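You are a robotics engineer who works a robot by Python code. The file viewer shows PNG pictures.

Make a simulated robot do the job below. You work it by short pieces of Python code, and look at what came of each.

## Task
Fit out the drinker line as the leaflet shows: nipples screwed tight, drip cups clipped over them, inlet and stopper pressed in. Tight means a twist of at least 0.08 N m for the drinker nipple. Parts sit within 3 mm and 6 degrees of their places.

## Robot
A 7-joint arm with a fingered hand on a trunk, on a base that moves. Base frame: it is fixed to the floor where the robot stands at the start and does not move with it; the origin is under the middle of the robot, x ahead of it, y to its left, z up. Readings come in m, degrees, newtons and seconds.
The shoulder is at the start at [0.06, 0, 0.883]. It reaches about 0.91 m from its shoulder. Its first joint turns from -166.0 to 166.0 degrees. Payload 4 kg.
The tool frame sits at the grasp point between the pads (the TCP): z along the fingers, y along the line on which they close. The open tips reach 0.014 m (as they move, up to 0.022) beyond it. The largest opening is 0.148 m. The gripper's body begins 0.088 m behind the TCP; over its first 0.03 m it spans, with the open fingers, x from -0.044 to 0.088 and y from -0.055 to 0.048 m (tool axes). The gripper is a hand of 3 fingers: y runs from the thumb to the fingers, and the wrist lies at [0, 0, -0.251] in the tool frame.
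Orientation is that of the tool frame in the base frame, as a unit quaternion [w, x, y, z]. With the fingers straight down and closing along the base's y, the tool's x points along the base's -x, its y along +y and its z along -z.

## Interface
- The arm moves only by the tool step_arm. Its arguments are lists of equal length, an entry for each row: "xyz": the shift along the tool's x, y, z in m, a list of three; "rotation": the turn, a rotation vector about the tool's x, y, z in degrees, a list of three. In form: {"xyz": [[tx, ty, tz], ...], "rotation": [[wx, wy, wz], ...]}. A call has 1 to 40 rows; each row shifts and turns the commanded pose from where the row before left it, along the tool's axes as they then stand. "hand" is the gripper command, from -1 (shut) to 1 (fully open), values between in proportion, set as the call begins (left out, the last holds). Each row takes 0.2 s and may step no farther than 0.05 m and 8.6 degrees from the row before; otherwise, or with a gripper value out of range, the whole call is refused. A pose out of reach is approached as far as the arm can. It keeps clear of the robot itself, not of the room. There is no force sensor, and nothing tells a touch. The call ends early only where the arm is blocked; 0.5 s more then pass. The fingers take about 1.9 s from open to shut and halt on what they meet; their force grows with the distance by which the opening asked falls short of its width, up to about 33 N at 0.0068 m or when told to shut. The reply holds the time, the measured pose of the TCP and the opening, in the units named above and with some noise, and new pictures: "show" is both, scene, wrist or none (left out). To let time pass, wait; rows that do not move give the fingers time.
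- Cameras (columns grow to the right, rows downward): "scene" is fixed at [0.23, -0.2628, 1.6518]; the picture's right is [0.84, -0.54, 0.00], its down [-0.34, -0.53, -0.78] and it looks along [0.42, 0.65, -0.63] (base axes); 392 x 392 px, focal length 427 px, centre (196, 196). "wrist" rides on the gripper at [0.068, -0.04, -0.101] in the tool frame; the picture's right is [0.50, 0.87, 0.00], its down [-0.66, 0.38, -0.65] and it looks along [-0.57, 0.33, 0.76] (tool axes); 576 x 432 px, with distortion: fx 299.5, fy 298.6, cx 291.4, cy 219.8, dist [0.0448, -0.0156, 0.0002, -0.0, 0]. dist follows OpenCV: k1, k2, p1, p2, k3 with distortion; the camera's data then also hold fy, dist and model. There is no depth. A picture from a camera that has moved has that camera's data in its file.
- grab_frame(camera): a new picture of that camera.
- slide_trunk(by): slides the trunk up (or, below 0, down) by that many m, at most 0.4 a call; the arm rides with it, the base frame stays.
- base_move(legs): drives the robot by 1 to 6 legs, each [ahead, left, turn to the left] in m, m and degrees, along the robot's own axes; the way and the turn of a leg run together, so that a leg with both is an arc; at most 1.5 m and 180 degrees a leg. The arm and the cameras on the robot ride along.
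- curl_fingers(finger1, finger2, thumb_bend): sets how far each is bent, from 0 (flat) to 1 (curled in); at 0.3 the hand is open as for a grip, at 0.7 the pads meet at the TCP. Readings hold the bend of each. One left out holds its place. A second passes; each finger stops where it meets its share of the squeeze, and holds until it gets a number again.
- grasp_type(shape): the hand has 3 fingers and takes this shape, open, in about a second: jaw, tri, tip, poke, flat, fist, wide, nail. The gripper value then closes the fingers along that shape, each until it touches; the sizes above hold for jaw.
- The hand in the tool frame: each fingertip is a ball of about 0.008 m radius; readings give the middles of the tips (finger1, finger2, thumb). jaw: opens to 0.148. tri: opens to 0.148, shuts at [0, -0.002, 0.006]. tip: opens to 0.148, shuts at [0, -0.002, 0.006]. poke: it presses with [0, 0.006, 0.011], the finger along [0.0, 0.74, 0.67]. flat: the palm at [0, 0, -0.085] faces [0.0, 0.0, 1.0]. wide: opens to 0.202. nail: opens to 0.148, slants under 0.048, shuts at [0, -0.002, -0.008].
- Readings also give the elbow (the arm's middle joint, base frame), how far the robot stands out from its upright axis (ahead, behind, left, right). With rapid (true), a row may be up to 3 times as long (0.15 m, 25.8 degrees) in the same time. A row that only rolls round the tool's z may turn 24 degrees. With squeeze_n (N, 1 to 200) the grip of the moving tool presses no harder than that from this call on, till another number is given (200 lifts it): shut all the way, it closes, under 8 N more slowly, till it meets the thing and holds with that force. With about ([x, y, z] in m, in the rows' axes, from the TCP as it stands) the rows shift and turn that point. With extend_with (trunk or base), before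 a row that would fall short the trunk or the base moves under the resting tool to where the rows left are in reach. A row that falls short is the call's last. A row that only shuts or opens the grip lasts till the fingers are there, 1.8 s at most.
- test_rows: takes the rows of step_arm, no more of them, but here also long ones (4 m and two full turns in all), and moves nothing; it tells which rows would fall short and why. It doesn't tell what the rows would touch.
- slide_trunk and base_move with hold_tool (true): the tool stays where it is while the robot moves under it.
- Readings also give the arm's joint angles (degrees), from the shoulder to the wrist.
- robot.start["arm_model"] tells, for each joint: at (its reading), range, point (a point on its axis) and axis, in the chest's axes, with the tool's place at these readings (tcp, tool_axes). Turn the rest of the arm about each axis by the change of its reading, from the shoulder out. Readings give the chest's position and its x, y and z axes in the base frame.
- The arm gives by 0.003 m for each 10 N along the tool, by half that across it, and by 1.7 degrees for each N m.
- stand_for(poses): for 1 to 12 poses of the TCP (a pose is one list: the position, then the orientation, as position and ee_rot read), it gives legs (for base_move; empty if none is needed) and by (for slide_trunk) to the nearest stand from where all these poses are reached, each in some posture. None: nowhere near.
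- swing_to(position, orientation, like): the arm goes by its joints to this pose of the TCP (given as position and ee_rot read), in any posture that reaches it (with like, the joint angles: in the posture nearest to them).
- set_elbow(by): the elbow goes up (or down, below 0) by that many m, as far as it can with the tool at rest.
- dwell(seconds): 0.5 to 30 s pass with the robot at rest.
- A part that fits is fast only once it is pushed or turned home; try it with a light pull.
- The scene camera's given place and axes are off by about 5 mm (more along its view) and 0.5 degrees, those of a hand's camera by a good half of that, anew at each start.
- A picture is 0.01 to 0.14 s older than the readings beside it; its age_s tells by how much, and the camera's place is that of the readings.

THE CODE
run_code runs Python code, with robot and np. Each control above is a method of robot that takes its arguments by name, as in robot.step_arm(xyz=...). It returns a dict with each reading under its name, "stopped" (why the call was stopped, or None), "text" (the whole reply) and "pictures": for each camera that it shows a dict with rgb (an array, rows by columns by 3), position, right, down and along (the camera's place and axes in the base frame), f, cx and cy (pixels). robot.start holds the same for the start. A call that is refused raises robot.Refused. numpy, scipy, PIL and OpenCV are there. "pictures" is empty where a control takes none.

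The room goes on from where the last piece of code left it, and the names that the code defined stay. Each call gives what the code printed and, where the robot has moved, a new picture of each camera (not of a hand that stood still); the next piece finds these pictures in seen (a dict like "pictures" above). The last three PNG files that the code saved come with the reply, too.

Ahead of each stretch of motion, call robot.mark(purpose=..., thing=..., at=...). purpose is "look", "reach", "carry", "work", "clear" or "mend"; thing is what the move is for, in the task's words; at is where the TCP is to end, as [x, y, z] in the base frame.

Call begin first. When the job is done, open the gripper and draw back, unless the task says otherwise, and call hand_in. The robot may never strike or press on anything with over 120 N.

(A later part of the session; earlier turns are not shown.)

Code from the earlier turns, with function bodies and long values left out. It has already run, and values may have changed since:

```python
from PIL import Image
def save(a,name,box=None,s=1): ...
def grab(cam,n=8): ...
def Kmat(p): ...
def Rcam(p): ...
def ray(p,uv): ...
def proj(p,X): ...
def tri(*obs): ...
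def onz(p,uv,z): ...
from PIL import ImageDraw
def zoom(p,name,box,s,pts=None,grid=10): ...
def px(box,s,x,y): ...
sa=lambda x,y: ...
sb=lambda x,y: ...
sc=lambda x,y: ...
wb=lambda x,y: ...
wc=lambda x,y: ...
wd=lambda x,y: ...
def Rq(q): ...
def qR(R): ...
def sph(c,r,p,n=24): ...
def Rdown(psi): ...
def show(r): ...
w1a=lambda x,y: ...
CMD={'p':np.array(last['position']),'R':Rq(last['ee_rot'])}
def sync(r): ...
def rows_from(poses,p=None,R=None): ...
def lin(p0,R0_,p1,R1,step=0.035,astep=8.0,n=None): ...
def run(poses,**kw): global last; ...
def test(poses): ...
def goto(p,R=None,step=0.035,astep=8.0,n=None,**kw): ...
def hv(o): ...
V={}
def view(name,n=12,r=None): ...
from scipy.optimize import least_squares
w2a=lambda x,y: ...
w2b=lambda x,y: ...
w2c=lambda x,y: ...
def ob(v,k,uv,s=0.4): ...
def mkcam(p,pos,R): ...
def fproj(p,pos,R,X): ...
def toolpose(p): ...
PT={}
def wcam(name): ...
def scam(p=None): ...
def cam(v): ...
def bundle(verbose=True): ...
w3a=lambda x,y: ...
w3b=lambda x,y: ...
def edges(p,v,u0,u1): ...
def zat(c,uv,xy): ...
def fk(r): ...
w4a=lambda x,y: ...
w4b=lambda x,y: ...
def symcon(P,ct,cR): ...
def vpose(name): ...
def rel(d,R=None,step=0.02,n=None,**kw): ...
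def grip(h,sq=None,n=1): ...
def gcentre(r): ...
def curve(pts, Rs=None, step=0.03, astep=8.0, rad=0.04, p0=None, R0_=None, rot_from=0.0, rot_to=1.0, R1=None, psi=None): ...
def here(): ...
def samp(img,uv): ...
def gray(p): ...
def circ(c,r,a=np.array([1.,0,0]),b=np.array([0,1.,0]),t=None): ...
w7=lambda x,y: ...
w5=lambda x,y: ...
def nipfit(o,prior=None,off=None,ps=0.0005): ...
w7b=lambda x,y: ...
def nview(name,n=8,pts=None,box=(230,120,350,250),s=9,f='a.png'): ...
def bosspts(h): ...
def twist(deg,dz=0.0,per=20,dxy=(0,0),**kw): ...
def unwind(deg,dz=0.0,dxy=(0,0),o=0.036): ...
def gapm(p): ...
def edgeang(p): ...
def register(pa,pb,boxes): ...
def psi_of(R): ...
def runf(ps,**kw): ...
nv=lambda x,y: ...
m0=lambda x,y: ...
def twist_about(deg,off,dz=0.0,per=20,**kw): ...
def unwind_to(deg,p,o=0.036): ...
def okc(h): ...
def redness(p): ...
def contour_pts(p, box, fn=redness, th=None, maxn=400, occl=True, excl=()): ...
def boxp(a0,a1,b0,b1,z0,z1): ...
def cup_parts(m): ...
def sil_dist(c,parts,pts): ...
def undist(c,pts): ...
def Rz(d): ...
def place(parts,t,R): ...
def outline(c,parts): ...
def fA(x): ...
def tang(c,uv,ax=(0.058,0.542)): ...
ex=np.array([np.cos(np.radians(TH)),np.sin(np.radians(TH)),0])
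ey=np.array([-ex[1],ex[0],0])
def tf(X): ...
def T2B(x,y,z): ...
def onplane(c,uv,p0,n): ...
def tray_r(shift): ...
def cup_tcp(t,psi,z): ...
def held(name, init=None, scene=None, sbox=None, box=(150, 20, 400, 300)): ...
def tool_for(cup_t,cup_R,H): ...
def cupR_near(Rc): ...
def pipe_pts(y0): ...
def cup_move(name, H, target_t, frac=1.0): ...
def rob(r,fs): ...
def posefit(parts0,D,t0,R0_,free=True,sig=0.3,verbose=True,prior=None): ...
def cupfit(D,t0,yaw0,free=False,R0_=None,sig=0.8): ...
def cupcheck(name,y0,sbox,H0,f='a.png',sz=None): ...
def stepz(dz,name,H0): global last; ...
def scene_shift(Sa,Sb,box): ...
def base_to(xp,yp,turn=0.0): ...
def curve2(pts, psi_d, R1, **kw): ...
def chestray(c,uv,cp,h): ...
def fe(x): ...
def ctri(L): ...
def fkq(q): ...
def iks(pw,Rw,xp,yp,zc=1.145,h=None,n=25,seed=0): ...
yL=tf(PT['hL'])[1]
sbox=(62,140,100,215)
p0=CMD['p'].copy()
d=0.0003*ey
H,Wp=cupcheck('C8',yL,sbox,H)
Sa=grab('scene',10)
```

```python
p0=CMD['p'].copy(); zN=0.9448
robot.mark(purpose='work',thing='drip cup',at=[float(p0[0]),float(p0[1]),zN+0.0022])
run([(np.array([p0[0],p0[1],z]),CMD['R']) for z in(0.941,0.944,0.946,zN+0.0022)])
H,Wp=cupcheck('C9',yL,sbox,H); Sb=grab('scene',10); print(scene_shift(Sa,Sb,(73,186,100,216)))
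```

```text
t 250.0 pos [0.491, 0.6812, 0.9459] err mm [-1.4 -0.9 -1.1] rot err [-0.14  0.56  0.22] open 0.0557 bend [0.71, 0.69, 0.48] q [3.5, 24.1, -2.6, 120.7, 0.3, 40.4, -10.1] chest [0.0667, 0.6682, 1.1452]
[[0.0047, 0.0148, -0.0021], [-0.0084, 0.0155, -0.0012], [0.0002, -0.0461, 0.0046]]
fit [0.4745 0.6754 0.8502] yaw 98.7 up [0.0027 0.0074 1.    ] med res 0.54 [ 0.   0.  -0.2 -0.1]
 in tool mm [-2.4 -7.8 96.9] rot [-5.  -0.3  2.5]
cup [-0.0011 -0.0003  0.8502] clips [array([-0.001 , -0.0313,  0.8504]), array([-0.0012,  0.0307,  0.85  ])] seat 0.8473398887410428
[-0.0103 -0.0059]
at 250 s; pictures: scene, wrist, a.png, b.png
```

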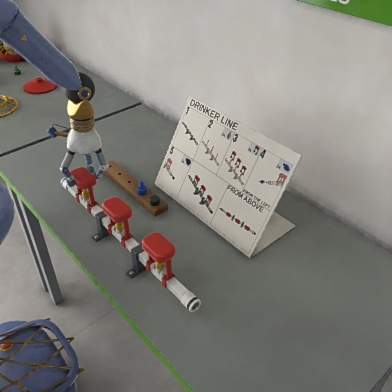

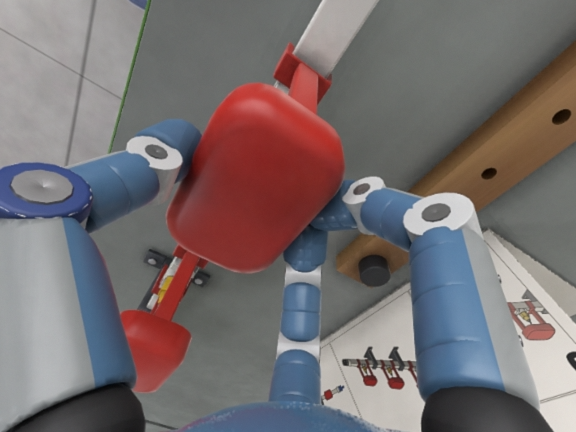

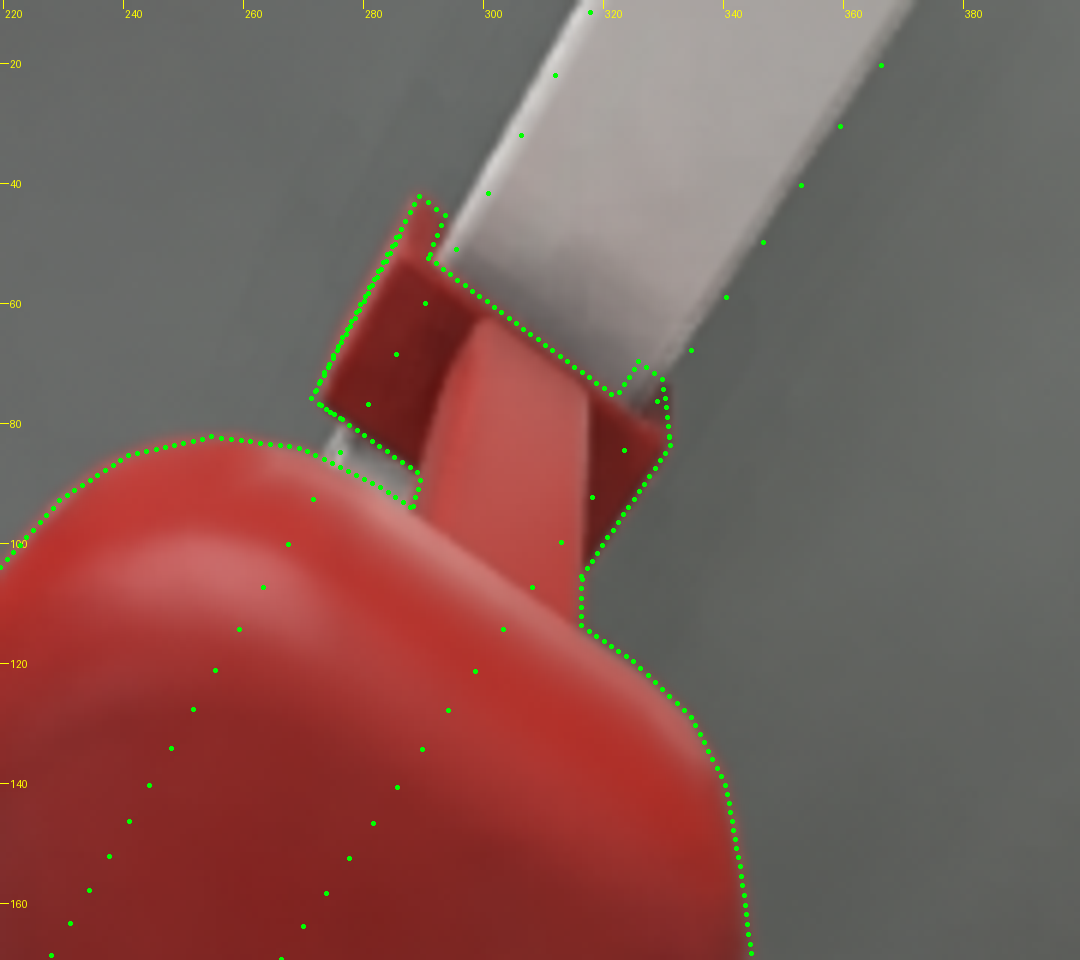

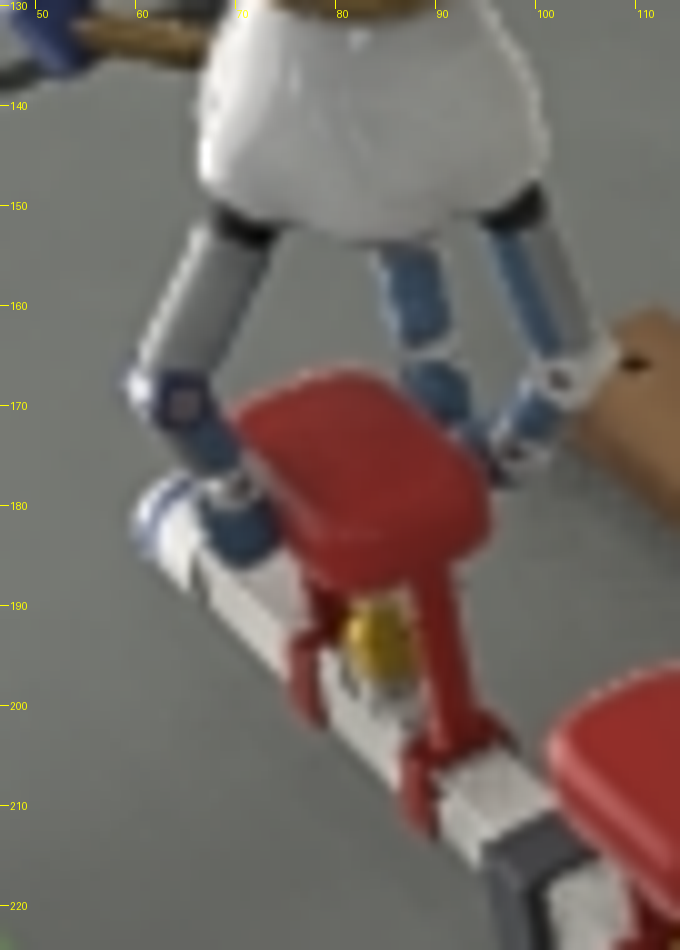

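```python
Pin=np.array([0.647,0.6737,0.835]); Pst=np.array([0.657,0.610,0.835])
def tiles(names,P,half=45,s=4,f='a.png',pts=None,cols=3):
    ims=[]
    for n in names:
        c=wcam(n); uv=proj(c,np.array([P]))[0]; u,v=int(uv[0]),int(uv[1])
        box=(u-half,v-half,u+half,v+half)
        zoom(V[n],'/tmp/t.png',box,s,None if pts is None else proj(c,pts),grid=20); im=Image.open('/tmp/t.png').copy(); ImageDraw.Draw(im).text((20,im.height-14),n,fill=(255,255,255)); ims.append(im)
    w=ims[0].width; rows=-(-len(ims)//cols); out=Image.new('RGB',(w*cols,w*rows))
    for i,im in enumerate(ims): out.paste(im,((i%cols)*w,(i//cols)*w))
    out.save(f)
for n in V:
    c=wcam(n); uv=proj(c,np.array([Pin,Pst])); d=np.linalg.norm(np.array(c['position'])-Pin) if isinstance(c,dict) else None
    print(n,np.round(uv).astype(int).tolist(),None if d is None else round(d,3))
```

```text
W0 [[356, 306], [330, 300]] 0.728
W1 [[42, 174], [-11, 155]] 0.592
W2 [[95, 161], [24, 127]] 0.394
W3 [[291, 220], [37225, 2541049]] 0.189
W4 [[552, 28390], [-15151, -1317853]] 0.154
W5 [[20695, 1561807], [-358, -44644]] 0.147
W6 [[13170, 1093300], [-386, -49178]] 0.146
W7 [[-12, -183], [99, -235]] 0.239
W8 [[-47, -188], [181, -24]] 0.218
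W9 [[-62, -186], [252, 136]] 0.211
W10 [[-62, -186], [248, 127]] 0.211
W11 [[242, 300], [172, 296]] 0.301
W12 [[171, -243], [201, 1486]] 0.193
W13 [[-49, -224], [513, 799]] 0.205
W14 [[224, -135], [35, 2104]] 0.193
W15 [[324, 302], [262, 315]] 0.299
W16 [[217, -170], [65, 1826]] 0.191
W17 [[16, -256], [613, 1666]] 0.2
W18 [[390, 292], [331, 317]] 0.292
W19 [[22, -254], [675, 2017]] 0.198
W20 [[26, -260], [604, 1769]] 0.199
W21 [[455, 263], [399, 302]] 0.281
T1310 [[594, 132], [550, 217]] 0.249
T1350 [[664, -161], [714, -19]] 0.211
T1390 [[335, -82], [249, 304]] 0.189
T1430 [[31, -250], [728, 2358]] 0.199
T1455 [[-95, -109], [101, -54]] 0.217
T1477 [[-58, 55], [-144, -119]] 0.237
L_open [[-61, 65], [-150, -106]] 0.24
N2a [[108, 268], [43, 301]] 0.215
N2b [[92, 290], [25, 323]] 0.21
N2c [[93, 290], [26, 323]] 0.21
M0 [[-10, 165], [-16, 86]] 0.319
M1 [[-36, 180], [-48, 96]] 0.305
M2 [[-44, 187], [-58, 102]] 0.303
M3 [[30, 246], [1, 179]] 0.316
M4 [[28, 249], [-1, 181]] 0.312
M5 [[28, 251], [-2, 184]] 0.312
M6 [[24, 250], [-7, 182]] 0.313
M7 [[-81, 163], [-89, 68]] 0.292
M8 [[49, 265], [16, 202]] 0.315
M9 [[126, 302], [86, 255]] 0.326
M_open [[128, 304], [88, 258]] 0.328
N3a [[405, 232], [485, 269]] 0.178
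N3b [[411, 255], [496, 292]] 0.166
N3c [[411, 257], [496, 294]] 0.165
R0 [[130, 336], [117, 307]] 0.467
R1 [[120, 355], [106, 327]] 0.455
R2 [[118, 360], [103, 333]] 0.455
R3a [[758, 227], [660, 245]] 0.415
R3 [[192, 375], [173, 352]] 0.462
R4a [[-23925, 14482], [179, 278]] 0.362
R5a [[494, -19802], [264639, -2144239]] 0.322
R5 [[193, 377], [174, 354]] 0.461
R6 [[193, 379], [173, 356]] 0.459
R7 [[298, 385], [272, 367]] 0.461
R_open [[299, 386], [273, 368]] 0.463
A0 [[16, 308], [35, 285]] 0.507
A1 [[-10, 343], [9, 321]] 0.492
A2 [[-10, 343], [9, 321]] 0.491
A3 [[37, 125], [39, 55]] 0.366
A4 [[61, 131], [64, 63]] 0.361
A5 [[42, 143], [43, 74]] 0.352
A6 [[32, 148], [31, 76]] 0.342
A7 [[35, 148], [34, 77]] 0.342
A8 [[37, 149], [36, 78]] 0.342
A9 [[38, 143], [38, 72]] 0.344
Ap0 [[36, 144], [35, 72]] 0.343
Ap1 [[35, 144], [34, 72]] 0.343
Ap2 [[34, 145], [32, 73]] 0.343
Ap3 [[34, 145], [33, 74]] 0.343
Ap4 [[35, 148], [33, 77]] 0.343
Ap5 [[35, 148], [34, 77]] 0.342
Ap6 [[36, 148], [34, 76]] 0.342
Aq [[36, 147], [34, 76]] 0.343
Aq2 [[34, 147], [33, 75]] 0.342
A10 [[83, 119], [89, 56]] 0.385
B_ [[116, 303], [122, 282]] 0.6
B0 [[338, 413], [134, -392]] 0.603
B1 [[424, 752], [412, 676]] 0.59
B2 [[424, 753], [413, 679]] 0.59
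B3 [[235, 269], [729, -131]] 0.403
B4 [[-1075, 1251], [731, -84]] 0.391
B5 [[-3613, 3019], [674, -28]] 0.376
B6 [[-8257, 6058], [552, 61]] 0.371
B7 [[-6959, 5212], [581, 41]] 0.374
C_ [[253, 189], [221, 220]] 0.352
C0 [[108783, 304550], [6213696, 11539074]] 0.303
code100:13: RuntimeWarning: invalid value encountered in cast
  print(n,np.round(uv).astype(int).tolist(),None if d is None else round(d,3))
C1 [[8207938215261799424, -9223372036854775808], [-11410600, -19222197]] 0.275
C2 [[-643029742719775, -1630243545642095], [-9981507, -16837233]] 0.275
C3 [[74, 79], [5, 88]] 0.352
C4 [[416, 211], [372, 248]] 0.325
C5 [[412, 215], [368, 253]] 0.318
C6 [[416, 230], [369, 268]] 0.308
C7 [[419, 229], [371, 267]] 0.305
C8 [[423, 239], [374, 277]] 0.299
C9 [[423, 237], [374, 275]] 0.301
at 250 s; pictures: none, as the robot has not moved
```

```python
Pm=(Pin+Pst)/2
tiles(['W2','W11','W15','W18','W21','T1310'],Pm,half=65,s=4,f='a.png')
tiles(['N2a','N3a','N3b','M9','A4','C_'],Pm,half=80,s=3.3,f='b.png')
```

```text
at 250 s; pictures: a.png, t.png, b.png
```

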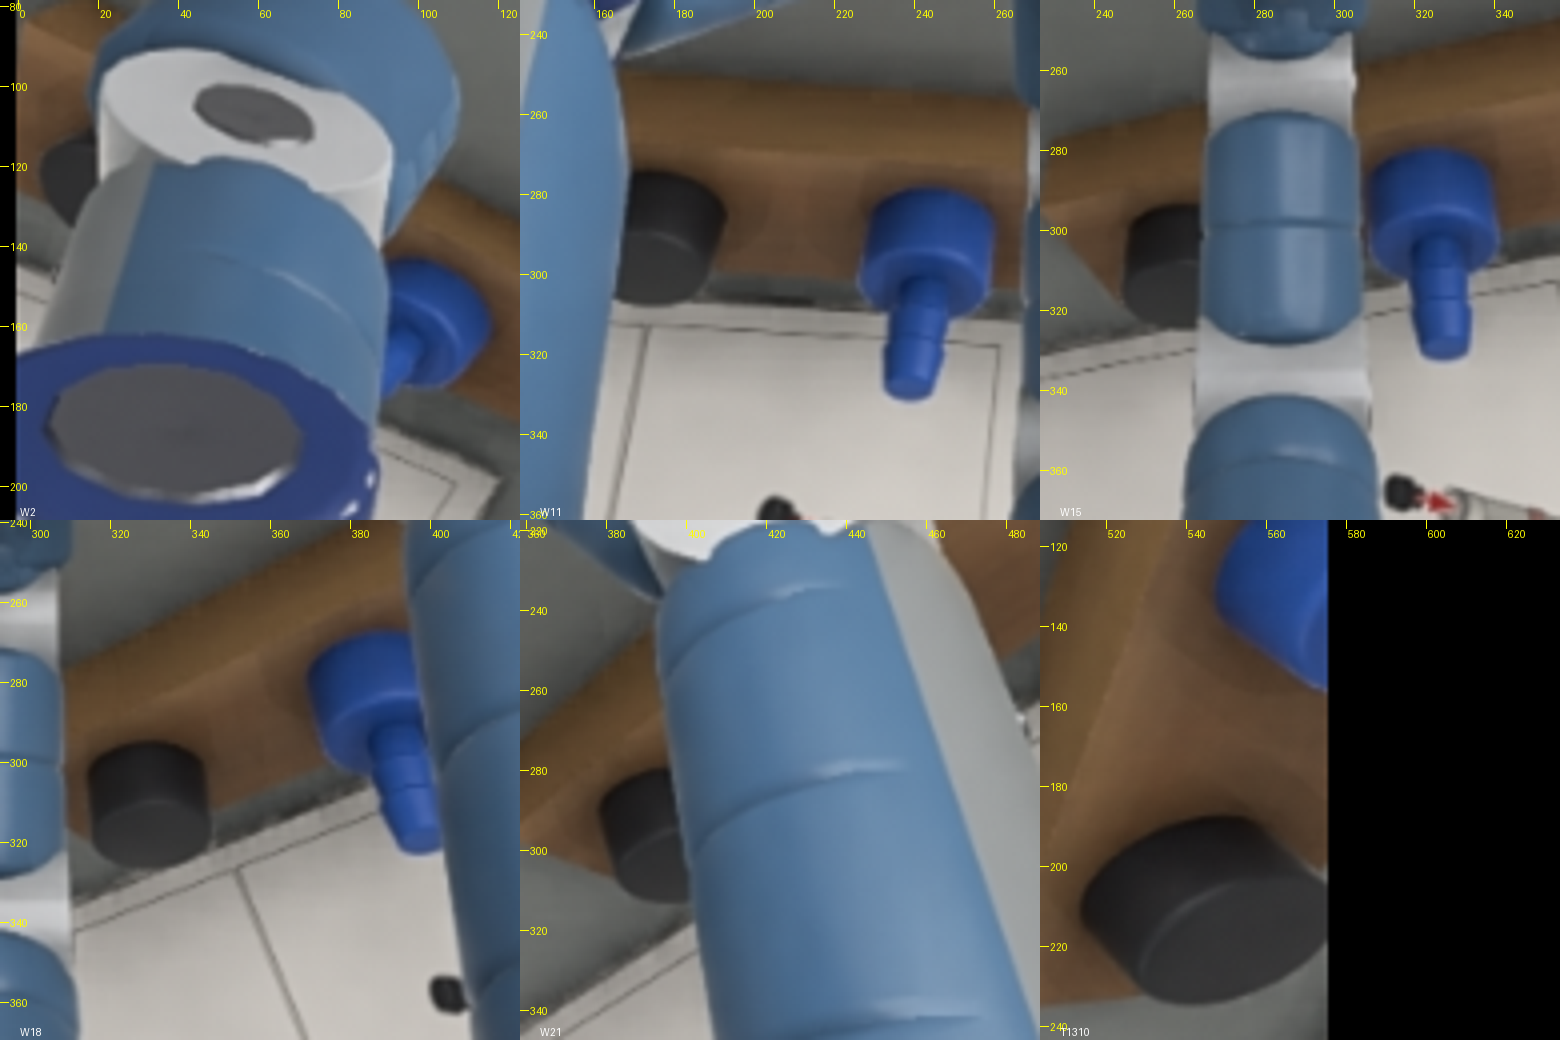

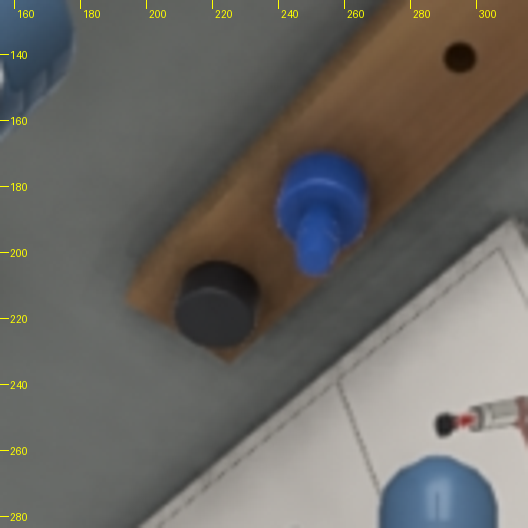

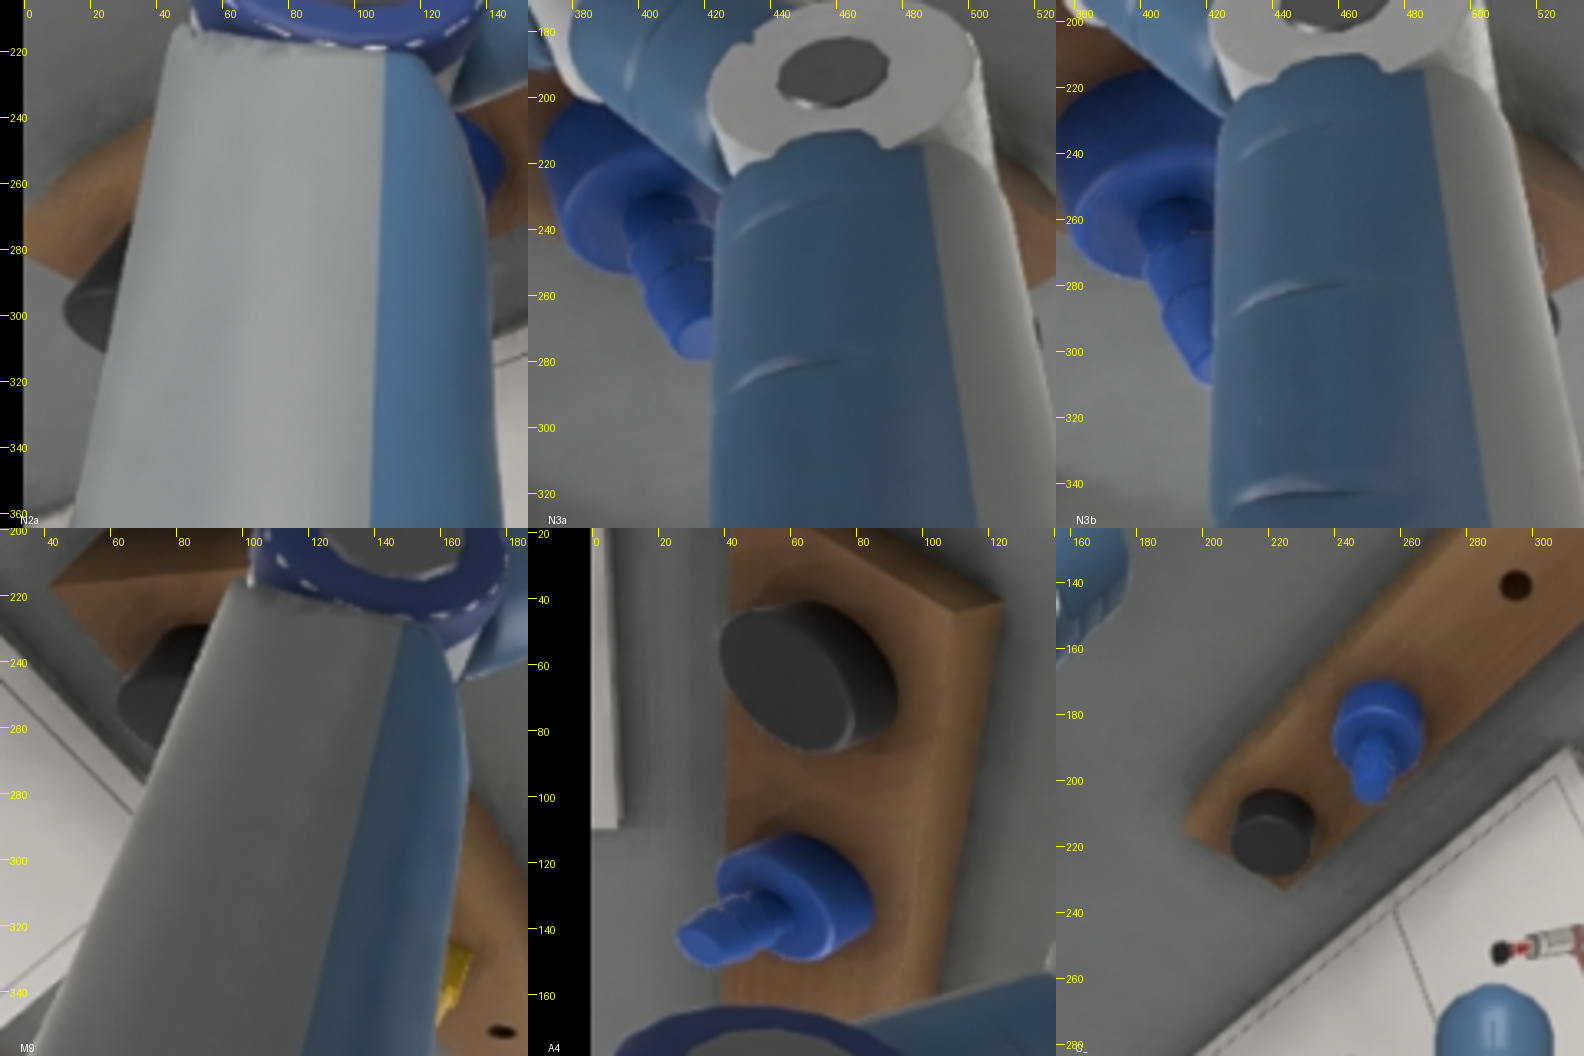

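```python
from scipy.ndimage import maximum_filter, minimum_filter, gaussian_filter
def blueness(p):
    im=p['rgb'].astype(float); return (im[...,2]-im[...,1])/(im.sum(2)/3+25)
def edge_pts(p,box,F,hi_min,lo_max,w=0.5,maxn=300,excl=(),occl=None):
    hi=maximum_filter(F,5); lo=minimum_filter(F,5); G=F-((1-w)*lo+w*hi); ok=(hi>hi_min)&(lo<lo_max); out=[]
    if occl is not None: ok&=~occl
    x0,y0,x1,y1=[int(b) for b in box]
    for v in range(max(y0,1),min(y1,F.shape[0]-2)):
        for u in range(max(x0,1),min(x1,F.shape[1]-2)):
            if not ok[v,u] or any(b[0]<=u<b[2] and b[1]<=v<b[3] for b in excl): continue
            gx=abs(F[v,u+1]-F[v,u-1]); gy=abs(F[v+1,u]-F[v-1,u])
            if gx>=gy and G[v,u]*G[v,u+1]<0: out.append((u+G[v,u]/(G[v,u]-G[v,u+1]),v))
            elif gy>gx and G[v,u]*G[v+1,u]<0: out.append((u,v+G[v,u]/(G[v,u]-G[v+1,u])))
    out=np.array(out)
    return out if len(out)==0 else out[np.linspace(0,len(out)-1,min(maxn,len(out))).astype(int)]
def fingermask(p):
    im=p['rgb'].astype(float); s=im.sum(2)/3+25
    m=((im[...,1]-im[...,0])/s>0.13)&((im[...,2]-im[...,1])/s<0.33)&((im[...,2]-im[...,0])>14)
    from scipy.ndimage import binary_opening
    return maximum_filter(binary_opening(m,np.ones((4,4))).astype(float),7)>0
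def frus(z0,r0,z1,r1,n=48):
    t=np.linspace(0,2*np.pi,n,endpoint=False)
    return np.vstack([np.c_[r0*np.cos(t),r0*np.sin(t),np.full(n,z0)],np.c_[r1*np.cos(t),r1*np.sin(t),np.full(n,z1)]])
DI={}
for n in ['W11','W15','W18','N3a','N3b','A4','A3','A10','C_','C3','A6']:
    c=wcam(n); uv=proj(c,np.vstack(place([frus(0,0.018,0.05,0.014)],np.array([0.647,0.6737,0.818]),np.eye(3))))
    box=(*(uv.min(0)-6),*(uv.max(0)+6)); q=edge_pts(V[n],box,blueness(V[n]),0.42,0.15,occl=fingermask(V[n])); DI[n]=q; print(n,len(q))
def inlet_parts(x):  # z from flange underside
    r1,h1,r2,h2,h3,r3=x
    return [frus(0,r1,h1,r1),frus(h1,r2*0.9,h2,r2*0.9),frus(h2,r2,h3,r3)]
names=[n for n in DI if len(DI[n])>30]; C=[(wcam(n),undist(wcam(n),DI[n])) for n in names]
def f(x,fs):
    P=place(inlet_parts(x[3:9]),x[:3],np.eye(3)); o=x[9:].reshape(-1,2)
    return np.concatenate([rob(sil_dist(c,P,q+o[i]*2),fs)/np.sqrt(len(q)/100) for i,(c,q) in enumerate(C)]+[o.ravel()*600/0.7*3])
x=np.r_[0.647,0.6737,0.821,0.014,0.014,0.0065,0.03,0.043,0.005,np.zeros(2*len(C))]
for fs in (5,0.7): s=least_squares(f,x,x_scale=1e-3,args=(fs,),max_nfev=40); x=s.x
print(x[:9],tf(x[:3]),np.median(np.abs(s.fun))); print(dict(zip(names,np.round(x[9:].reshape(-1,2)*600,1).tolist())))
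xi=x[:9].copy()
ims=[]
for n in ['W11','W15','N3a','A4','C_','C3']:
    c=wcam(n); uv=proj(c,xi[:3]+[0,0,0.02])[0].astype(int); zoom(V[n],'/tmp/t_.png',(uv[0]-50,uv[1]-50,uv[0]+50,uv[1]+50),5,outline(c,place(inlet_parts(xi[3:]),xi[:3],np.eye(3)))[::2],grid=20); ims.append(Image.open('/tmp/t_.png').copy())
out=Image.new('RGB',(1500,1000)); [out.paste(im,((i%3)*500,(i//3)*500)) for i,im in enumerate(ims)]; out.save('a.png')
```

```text
W11 134
W15 129
W18 83
N3a 97
N3b 103
A4 123
A3 131
A10 109
C_ 94
C3 136
A6 90
[0.6468 0.675  0.8211 0.0154 0.0167 0.0068 0.0297 0.0424 0.0058] [0.1694 0.144  0.8211] 0.22354821300333805
{'W11': [-0.1, -0.1], 'W15': [0.1, 0.1], 'W18': [0.6, 0.6], 'N3a': [-0.3, 0.3], 'N3b': [0.1, -0.5], 'A4': [0.8, -0.3], 'A3': [-0.4, 0.1], 'A10': [0.2, 0.0], 'C_': [0.5, 0.2], 'C3': [-0.5, -0.6], 'A6': [-0.1, -0.2]}
at 250 s; pictures: t_.png, a.png
```

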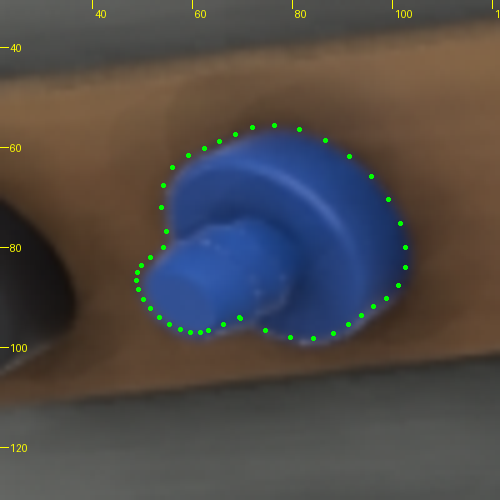

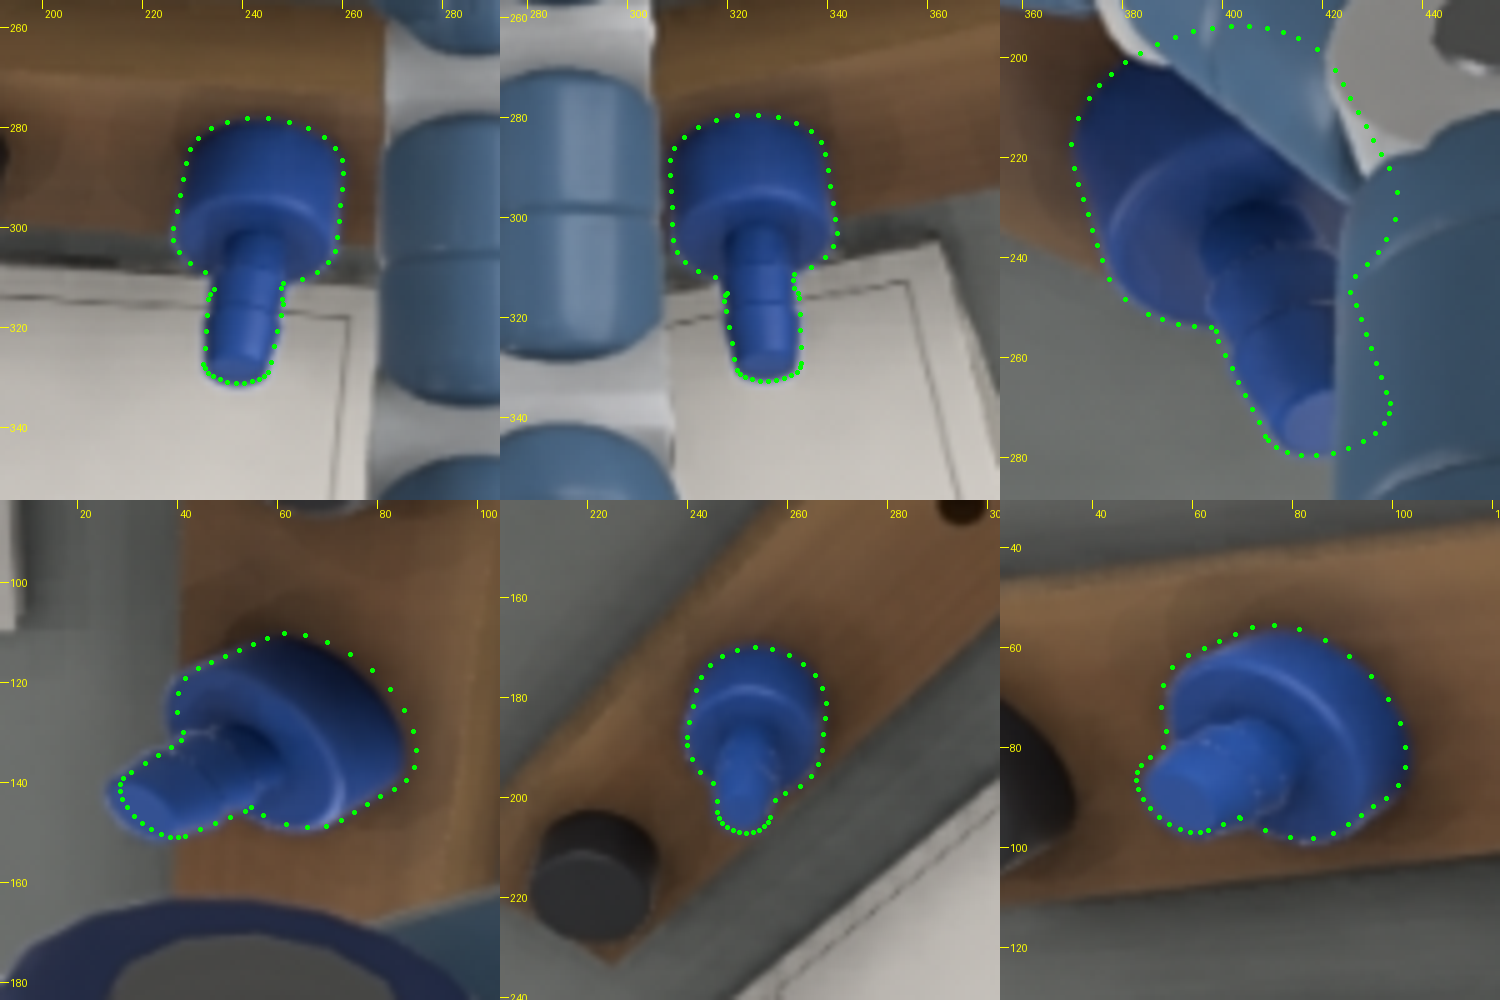

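```python
def darkness(p):
    im=p['rgb'].astype(float); return np.clip((85-im[...,0])/30,-0.5,1.0)-np.clip((im[...,0]-im[...,2]-8)/20,0,1)*0.6
DS={}
for n in ['W11','W15','W18','T1310','A4','A3','A10','C_','C4','C6','C9','A6']:
    c=wcam(n); uv=proj(c,np.vstack(place([frus(0,0.016,0.02,0.016)],np.array([0.6565,0.611,0.820]),np.eye(3))))
    box=(*(uv.min(0)-4),*(uv.max(0)+4)); q=edge_pts(V[n],box,darkness(V[n]),0.7,0.1,occl=fingermask(V[n])); DS[n]=q; print(n,len(q))
names=[n for n in DS if len(DS[n])>30]; C=[(wcam(n),undist(wcam(n),DS[n])) for n in names]
def f(x,fs):
    P=place([frus(0,x[3],x[4],x[3])],x[:3],np.eye(3)); o=x[5:].reshape(-1,2)
    return np.concatenate([rob(sil_dist(c,P,q+o[i]*2),fs)/np.sqrt(len(q)/100) for i,(c,q) in enumerate(C)]+[o.ravel()*600/0.7*3])
x=np.r_[0.6565,0.611,0.821,0.014,0.016,np.zeros(2*len(C))]
for fs in (5,0.7): s=least_squares(f,x,x_scale=1e-3,args=(fs,),max_nfev=40); x=s.x
print(x[:5],tf(x[:3]),np.median(np.abs(s.fun))); print(dict(zip(names,np.round(x[5:].reshape(-1,2)*600,1).tolist())))
xs_=x[:5].copy()
def sheet(names,P,parts,half=50,s=5,f='a.png',step=2,pts=None):
    ims=[]
    for n in names:
        c=scam() if n=='S' else wcam(n); p=grab('scene',8) if n=='S' else V[n]; uv=proj(c,P)[0].astype(int); h=half if n!='S' else half//3
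        q=outline(c,parts)[::step] if parts is not None else (proj(c,pts) if pts is not None else None)
        zoom(p,'/tmp/t_.png',(uv[0]-h,uv[1]-h,uv[0]+h,uv[1]+h),s*half/h,q,grid=20); im=Image.open('/tmp/t_.png').copy(); ImageDraw.Draw(im).text((30,im.height-14),n,fill=(255,255,255)); ims.append(im)
    w=ims[0].width; cols=min(3,len(ims)); out=Image.new('RGB',(w*cols,w*(-(-len(ims)//cols)))); [out.paste(im,((i%cols)*w,(i//cols)*w)) for i,im in enumerate(ims)]; out.save(f)
sheet(['W11','W18','T1310','A4','C_','C9'],xs_[:3]+[0,0,0.008],place([frus(0,xs_[3],xs_[4],xs_[3])],xs_[:3],np.eye(3)))
for nm,P in (('L',T2B(0,0.29,0.859)),('R',T2B(0,-0.29,0.859))):
    print(nm,[(n,proj(wcam(n),P)[0].astype(int).tolist(),round(float(np.linalg.norm(wcam(n)['position']-P)),2)) for n in V if ((P-wcam(n)['position'])@Rcam(wcam(n)))[2]>0.6*np.linalg.norm(P-wcam(n)['position']) and 0<proj(wcam(n),P)[0][0]<576 and 0<proj(wcam(n),P)[0][1]<432])
```

```text
W11 77
W15 68
W18 107
T1310 129
A4 124
A3 121
A10 114
C_ 80
C4 74
C6 101
C9 102
A6 141
[0.6564 0.6106 0.8202 0.0154 0.0175] [0.1693 0.0788 0.8202] 0.22041383865599107
{'W11': [-0.0, -0.2], 'W15': [0.2, 0.0], 'W18': [0.6, 0.5], 'T1310': [-0.1, 0.2], 'A4': [0.9, -0.2], 'A3': [-0.4, 0.3], 'A10': [0.1, 0.1], 'C_': [0.2, 0.1], 'C4': [-0.1, 0.1], 'C6': [-0.0, 0.1], 'C9': [-0.1, -0.2], 'A6': [-0.0, -0.2]}
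L [('W0', [466, 286], 0.7), ('W1', [166, 135], 0.43), ('W2', [299, 122], 0.29), ('W7', [200, 241], 0.26), ('W8', [196, 264], 0.24), ('W9', [194, 274], 0.24), ('W10', [194, 275], 0.24), ('W11', [503, 180], 0.21), ('W12', [112, 227], 0.22), ('W13', [179, 272], 0.23), ('W14', [100, 212], 0.22), ('W15', [554, 69], 0.18), ('W16', [99, 217], 0.22), ('W17', [151, 258], 0.23), ('W19', [151, 258], 0.23), ('W20', [155, 257], 0.23), ('T1390', [51, 156], 0.2), ('T1430', [152, 257], 0.23), ('T1455', [219, 286], 0.24), ('T1477', [279, 292], 0.24), ('L_open', [277, 295], 0.24), ('M0', [160, 339], 0.4), ('M1', [152, 358], 0.39), ('M2', [149, 365], 0.39), ('M3', [219, 377], 0.4), ('M4', [221, 379], 0.39), ('M5', [221, 381], 0.39), ('M6', [219, 379], 0.39), ('M7', [122, 364], 0.38), ('M8', [243, 384], 0.39), ('M9', [321, 385], 0.39), ('M_open', [323, 385], 0.39), ('N3a', [56, 342], 0.26), ('N3b', [36, 369], 0.25), ('N3c', [34, 372], 0.25), ('R0', [254, 403], 0.57), ('R1', [252, 422], 0.56), ('R2', [251, 427], 0.56), ('R3', [330, 427], 0.56), ('R5', [331, 429], 0.56), ('R6', [332, 431], 0.55), ('R7', [461, 419], 0.55), ('R_open', [462, 419], 0.55), ('A0', [92, 398], 0.66), ('A1', [79, 431], 0.65), ('A2', [79, 431], 0.65), ('A3', [169, 294], 0.43), ('A4', [181, 302], 0.42), ('A5', [172, 317], 0.42), ('A6', [168, 326], 0.41), ('A7', [169, 327], 0.41), ('A8', [170, 327], 0.41), ('A9', [172, 321], 0.41), ('Ap0', [171, 322], 0.41), ('Ap1', [170, 323], 0.41), ('Ap2', [169, 324], 0.41), ('Ap3', [169, 324], 0.41), ('Ap4', [169, 326], 0.41), ('Ap5', [170, 326], 0.41), ('Ap6', [170, 326], 0.41), ('Aq', [171, 325], 0.41), ('Aq2', [170, 324], 0.41), ('A10', [190, 282], 0.44), ('B_', [182, 381], 0.72)]
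R [('W0', [164, 202], 0.5), ('W21', [120, 416], 0.55), ('T1310', [342, 426], 0.56), ('R3a', [97, 203], 0.22), ('R4a', [204, 277], 0.24), ('R5a', [363, 282], 0.24), ('A0', [418, 208], 0.26), ('A1', [438, 248], 0.23), ('A2', [439, 249], 0.23), ('B_', [358, 159], 0.28), ('B3', [215, 203], 0.3), ('B4', [219, 208], 0.29), ('B5', [211, 223], 0.28), ('B6', [211, 232], 0.27), ('B7', [213, 230], 0.27), ('C4', [130, 345], 0.58), ('C5', [121, 355], 0.57), ('C6', [117, 368], 0.57), ('C7', [115, 369], 0.56), ('C8', [114, 375], 0.56), ('C9', [116, 374], 0.56)]
at 250 s; pictures: t_.png, a.png
```

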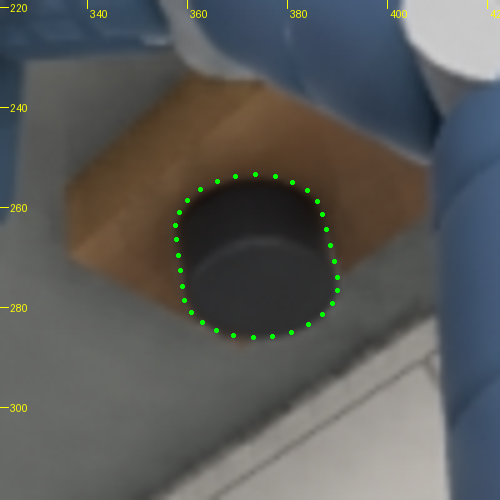

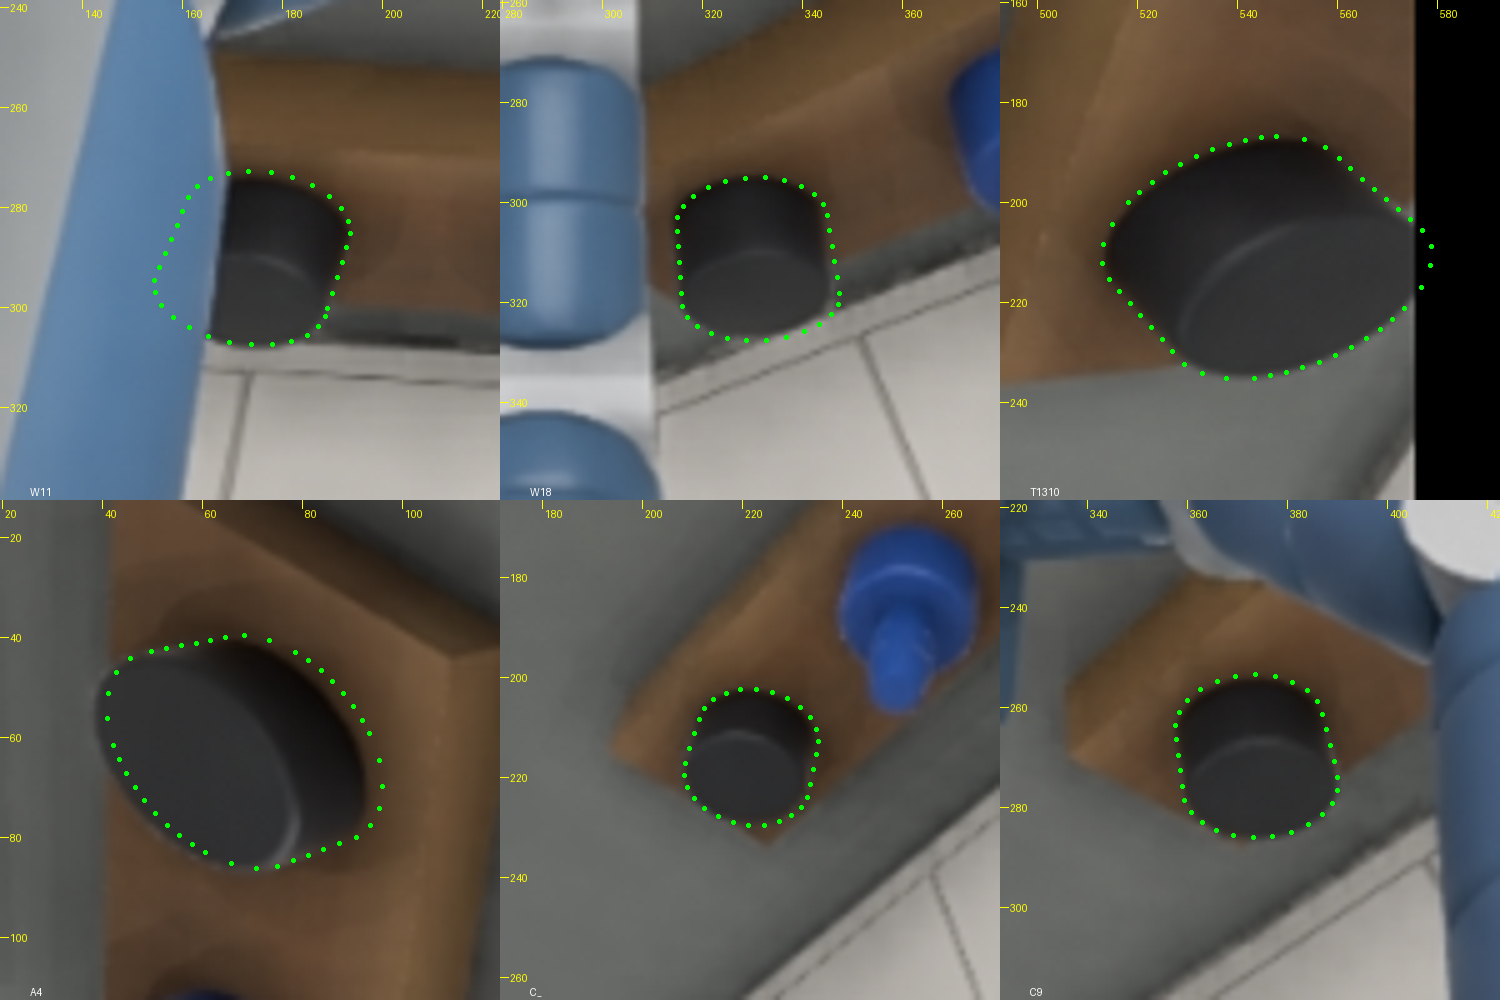

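```python
sheet(['W2','W11','W15','W8','W13','T1477','T1455','W12','N3a'],T2B(0,0.285,0.859),None,half=50,s=5,f='a.png')
sheet(['R3a','R4a','R5a','A0','B_','B3','B6','W0','S'],T2B(0,-0.285,0.859),None,half=50,s=5,f='b.png')
```

```text
at 250 s; pictures: a.png, t_.png, b.png
```

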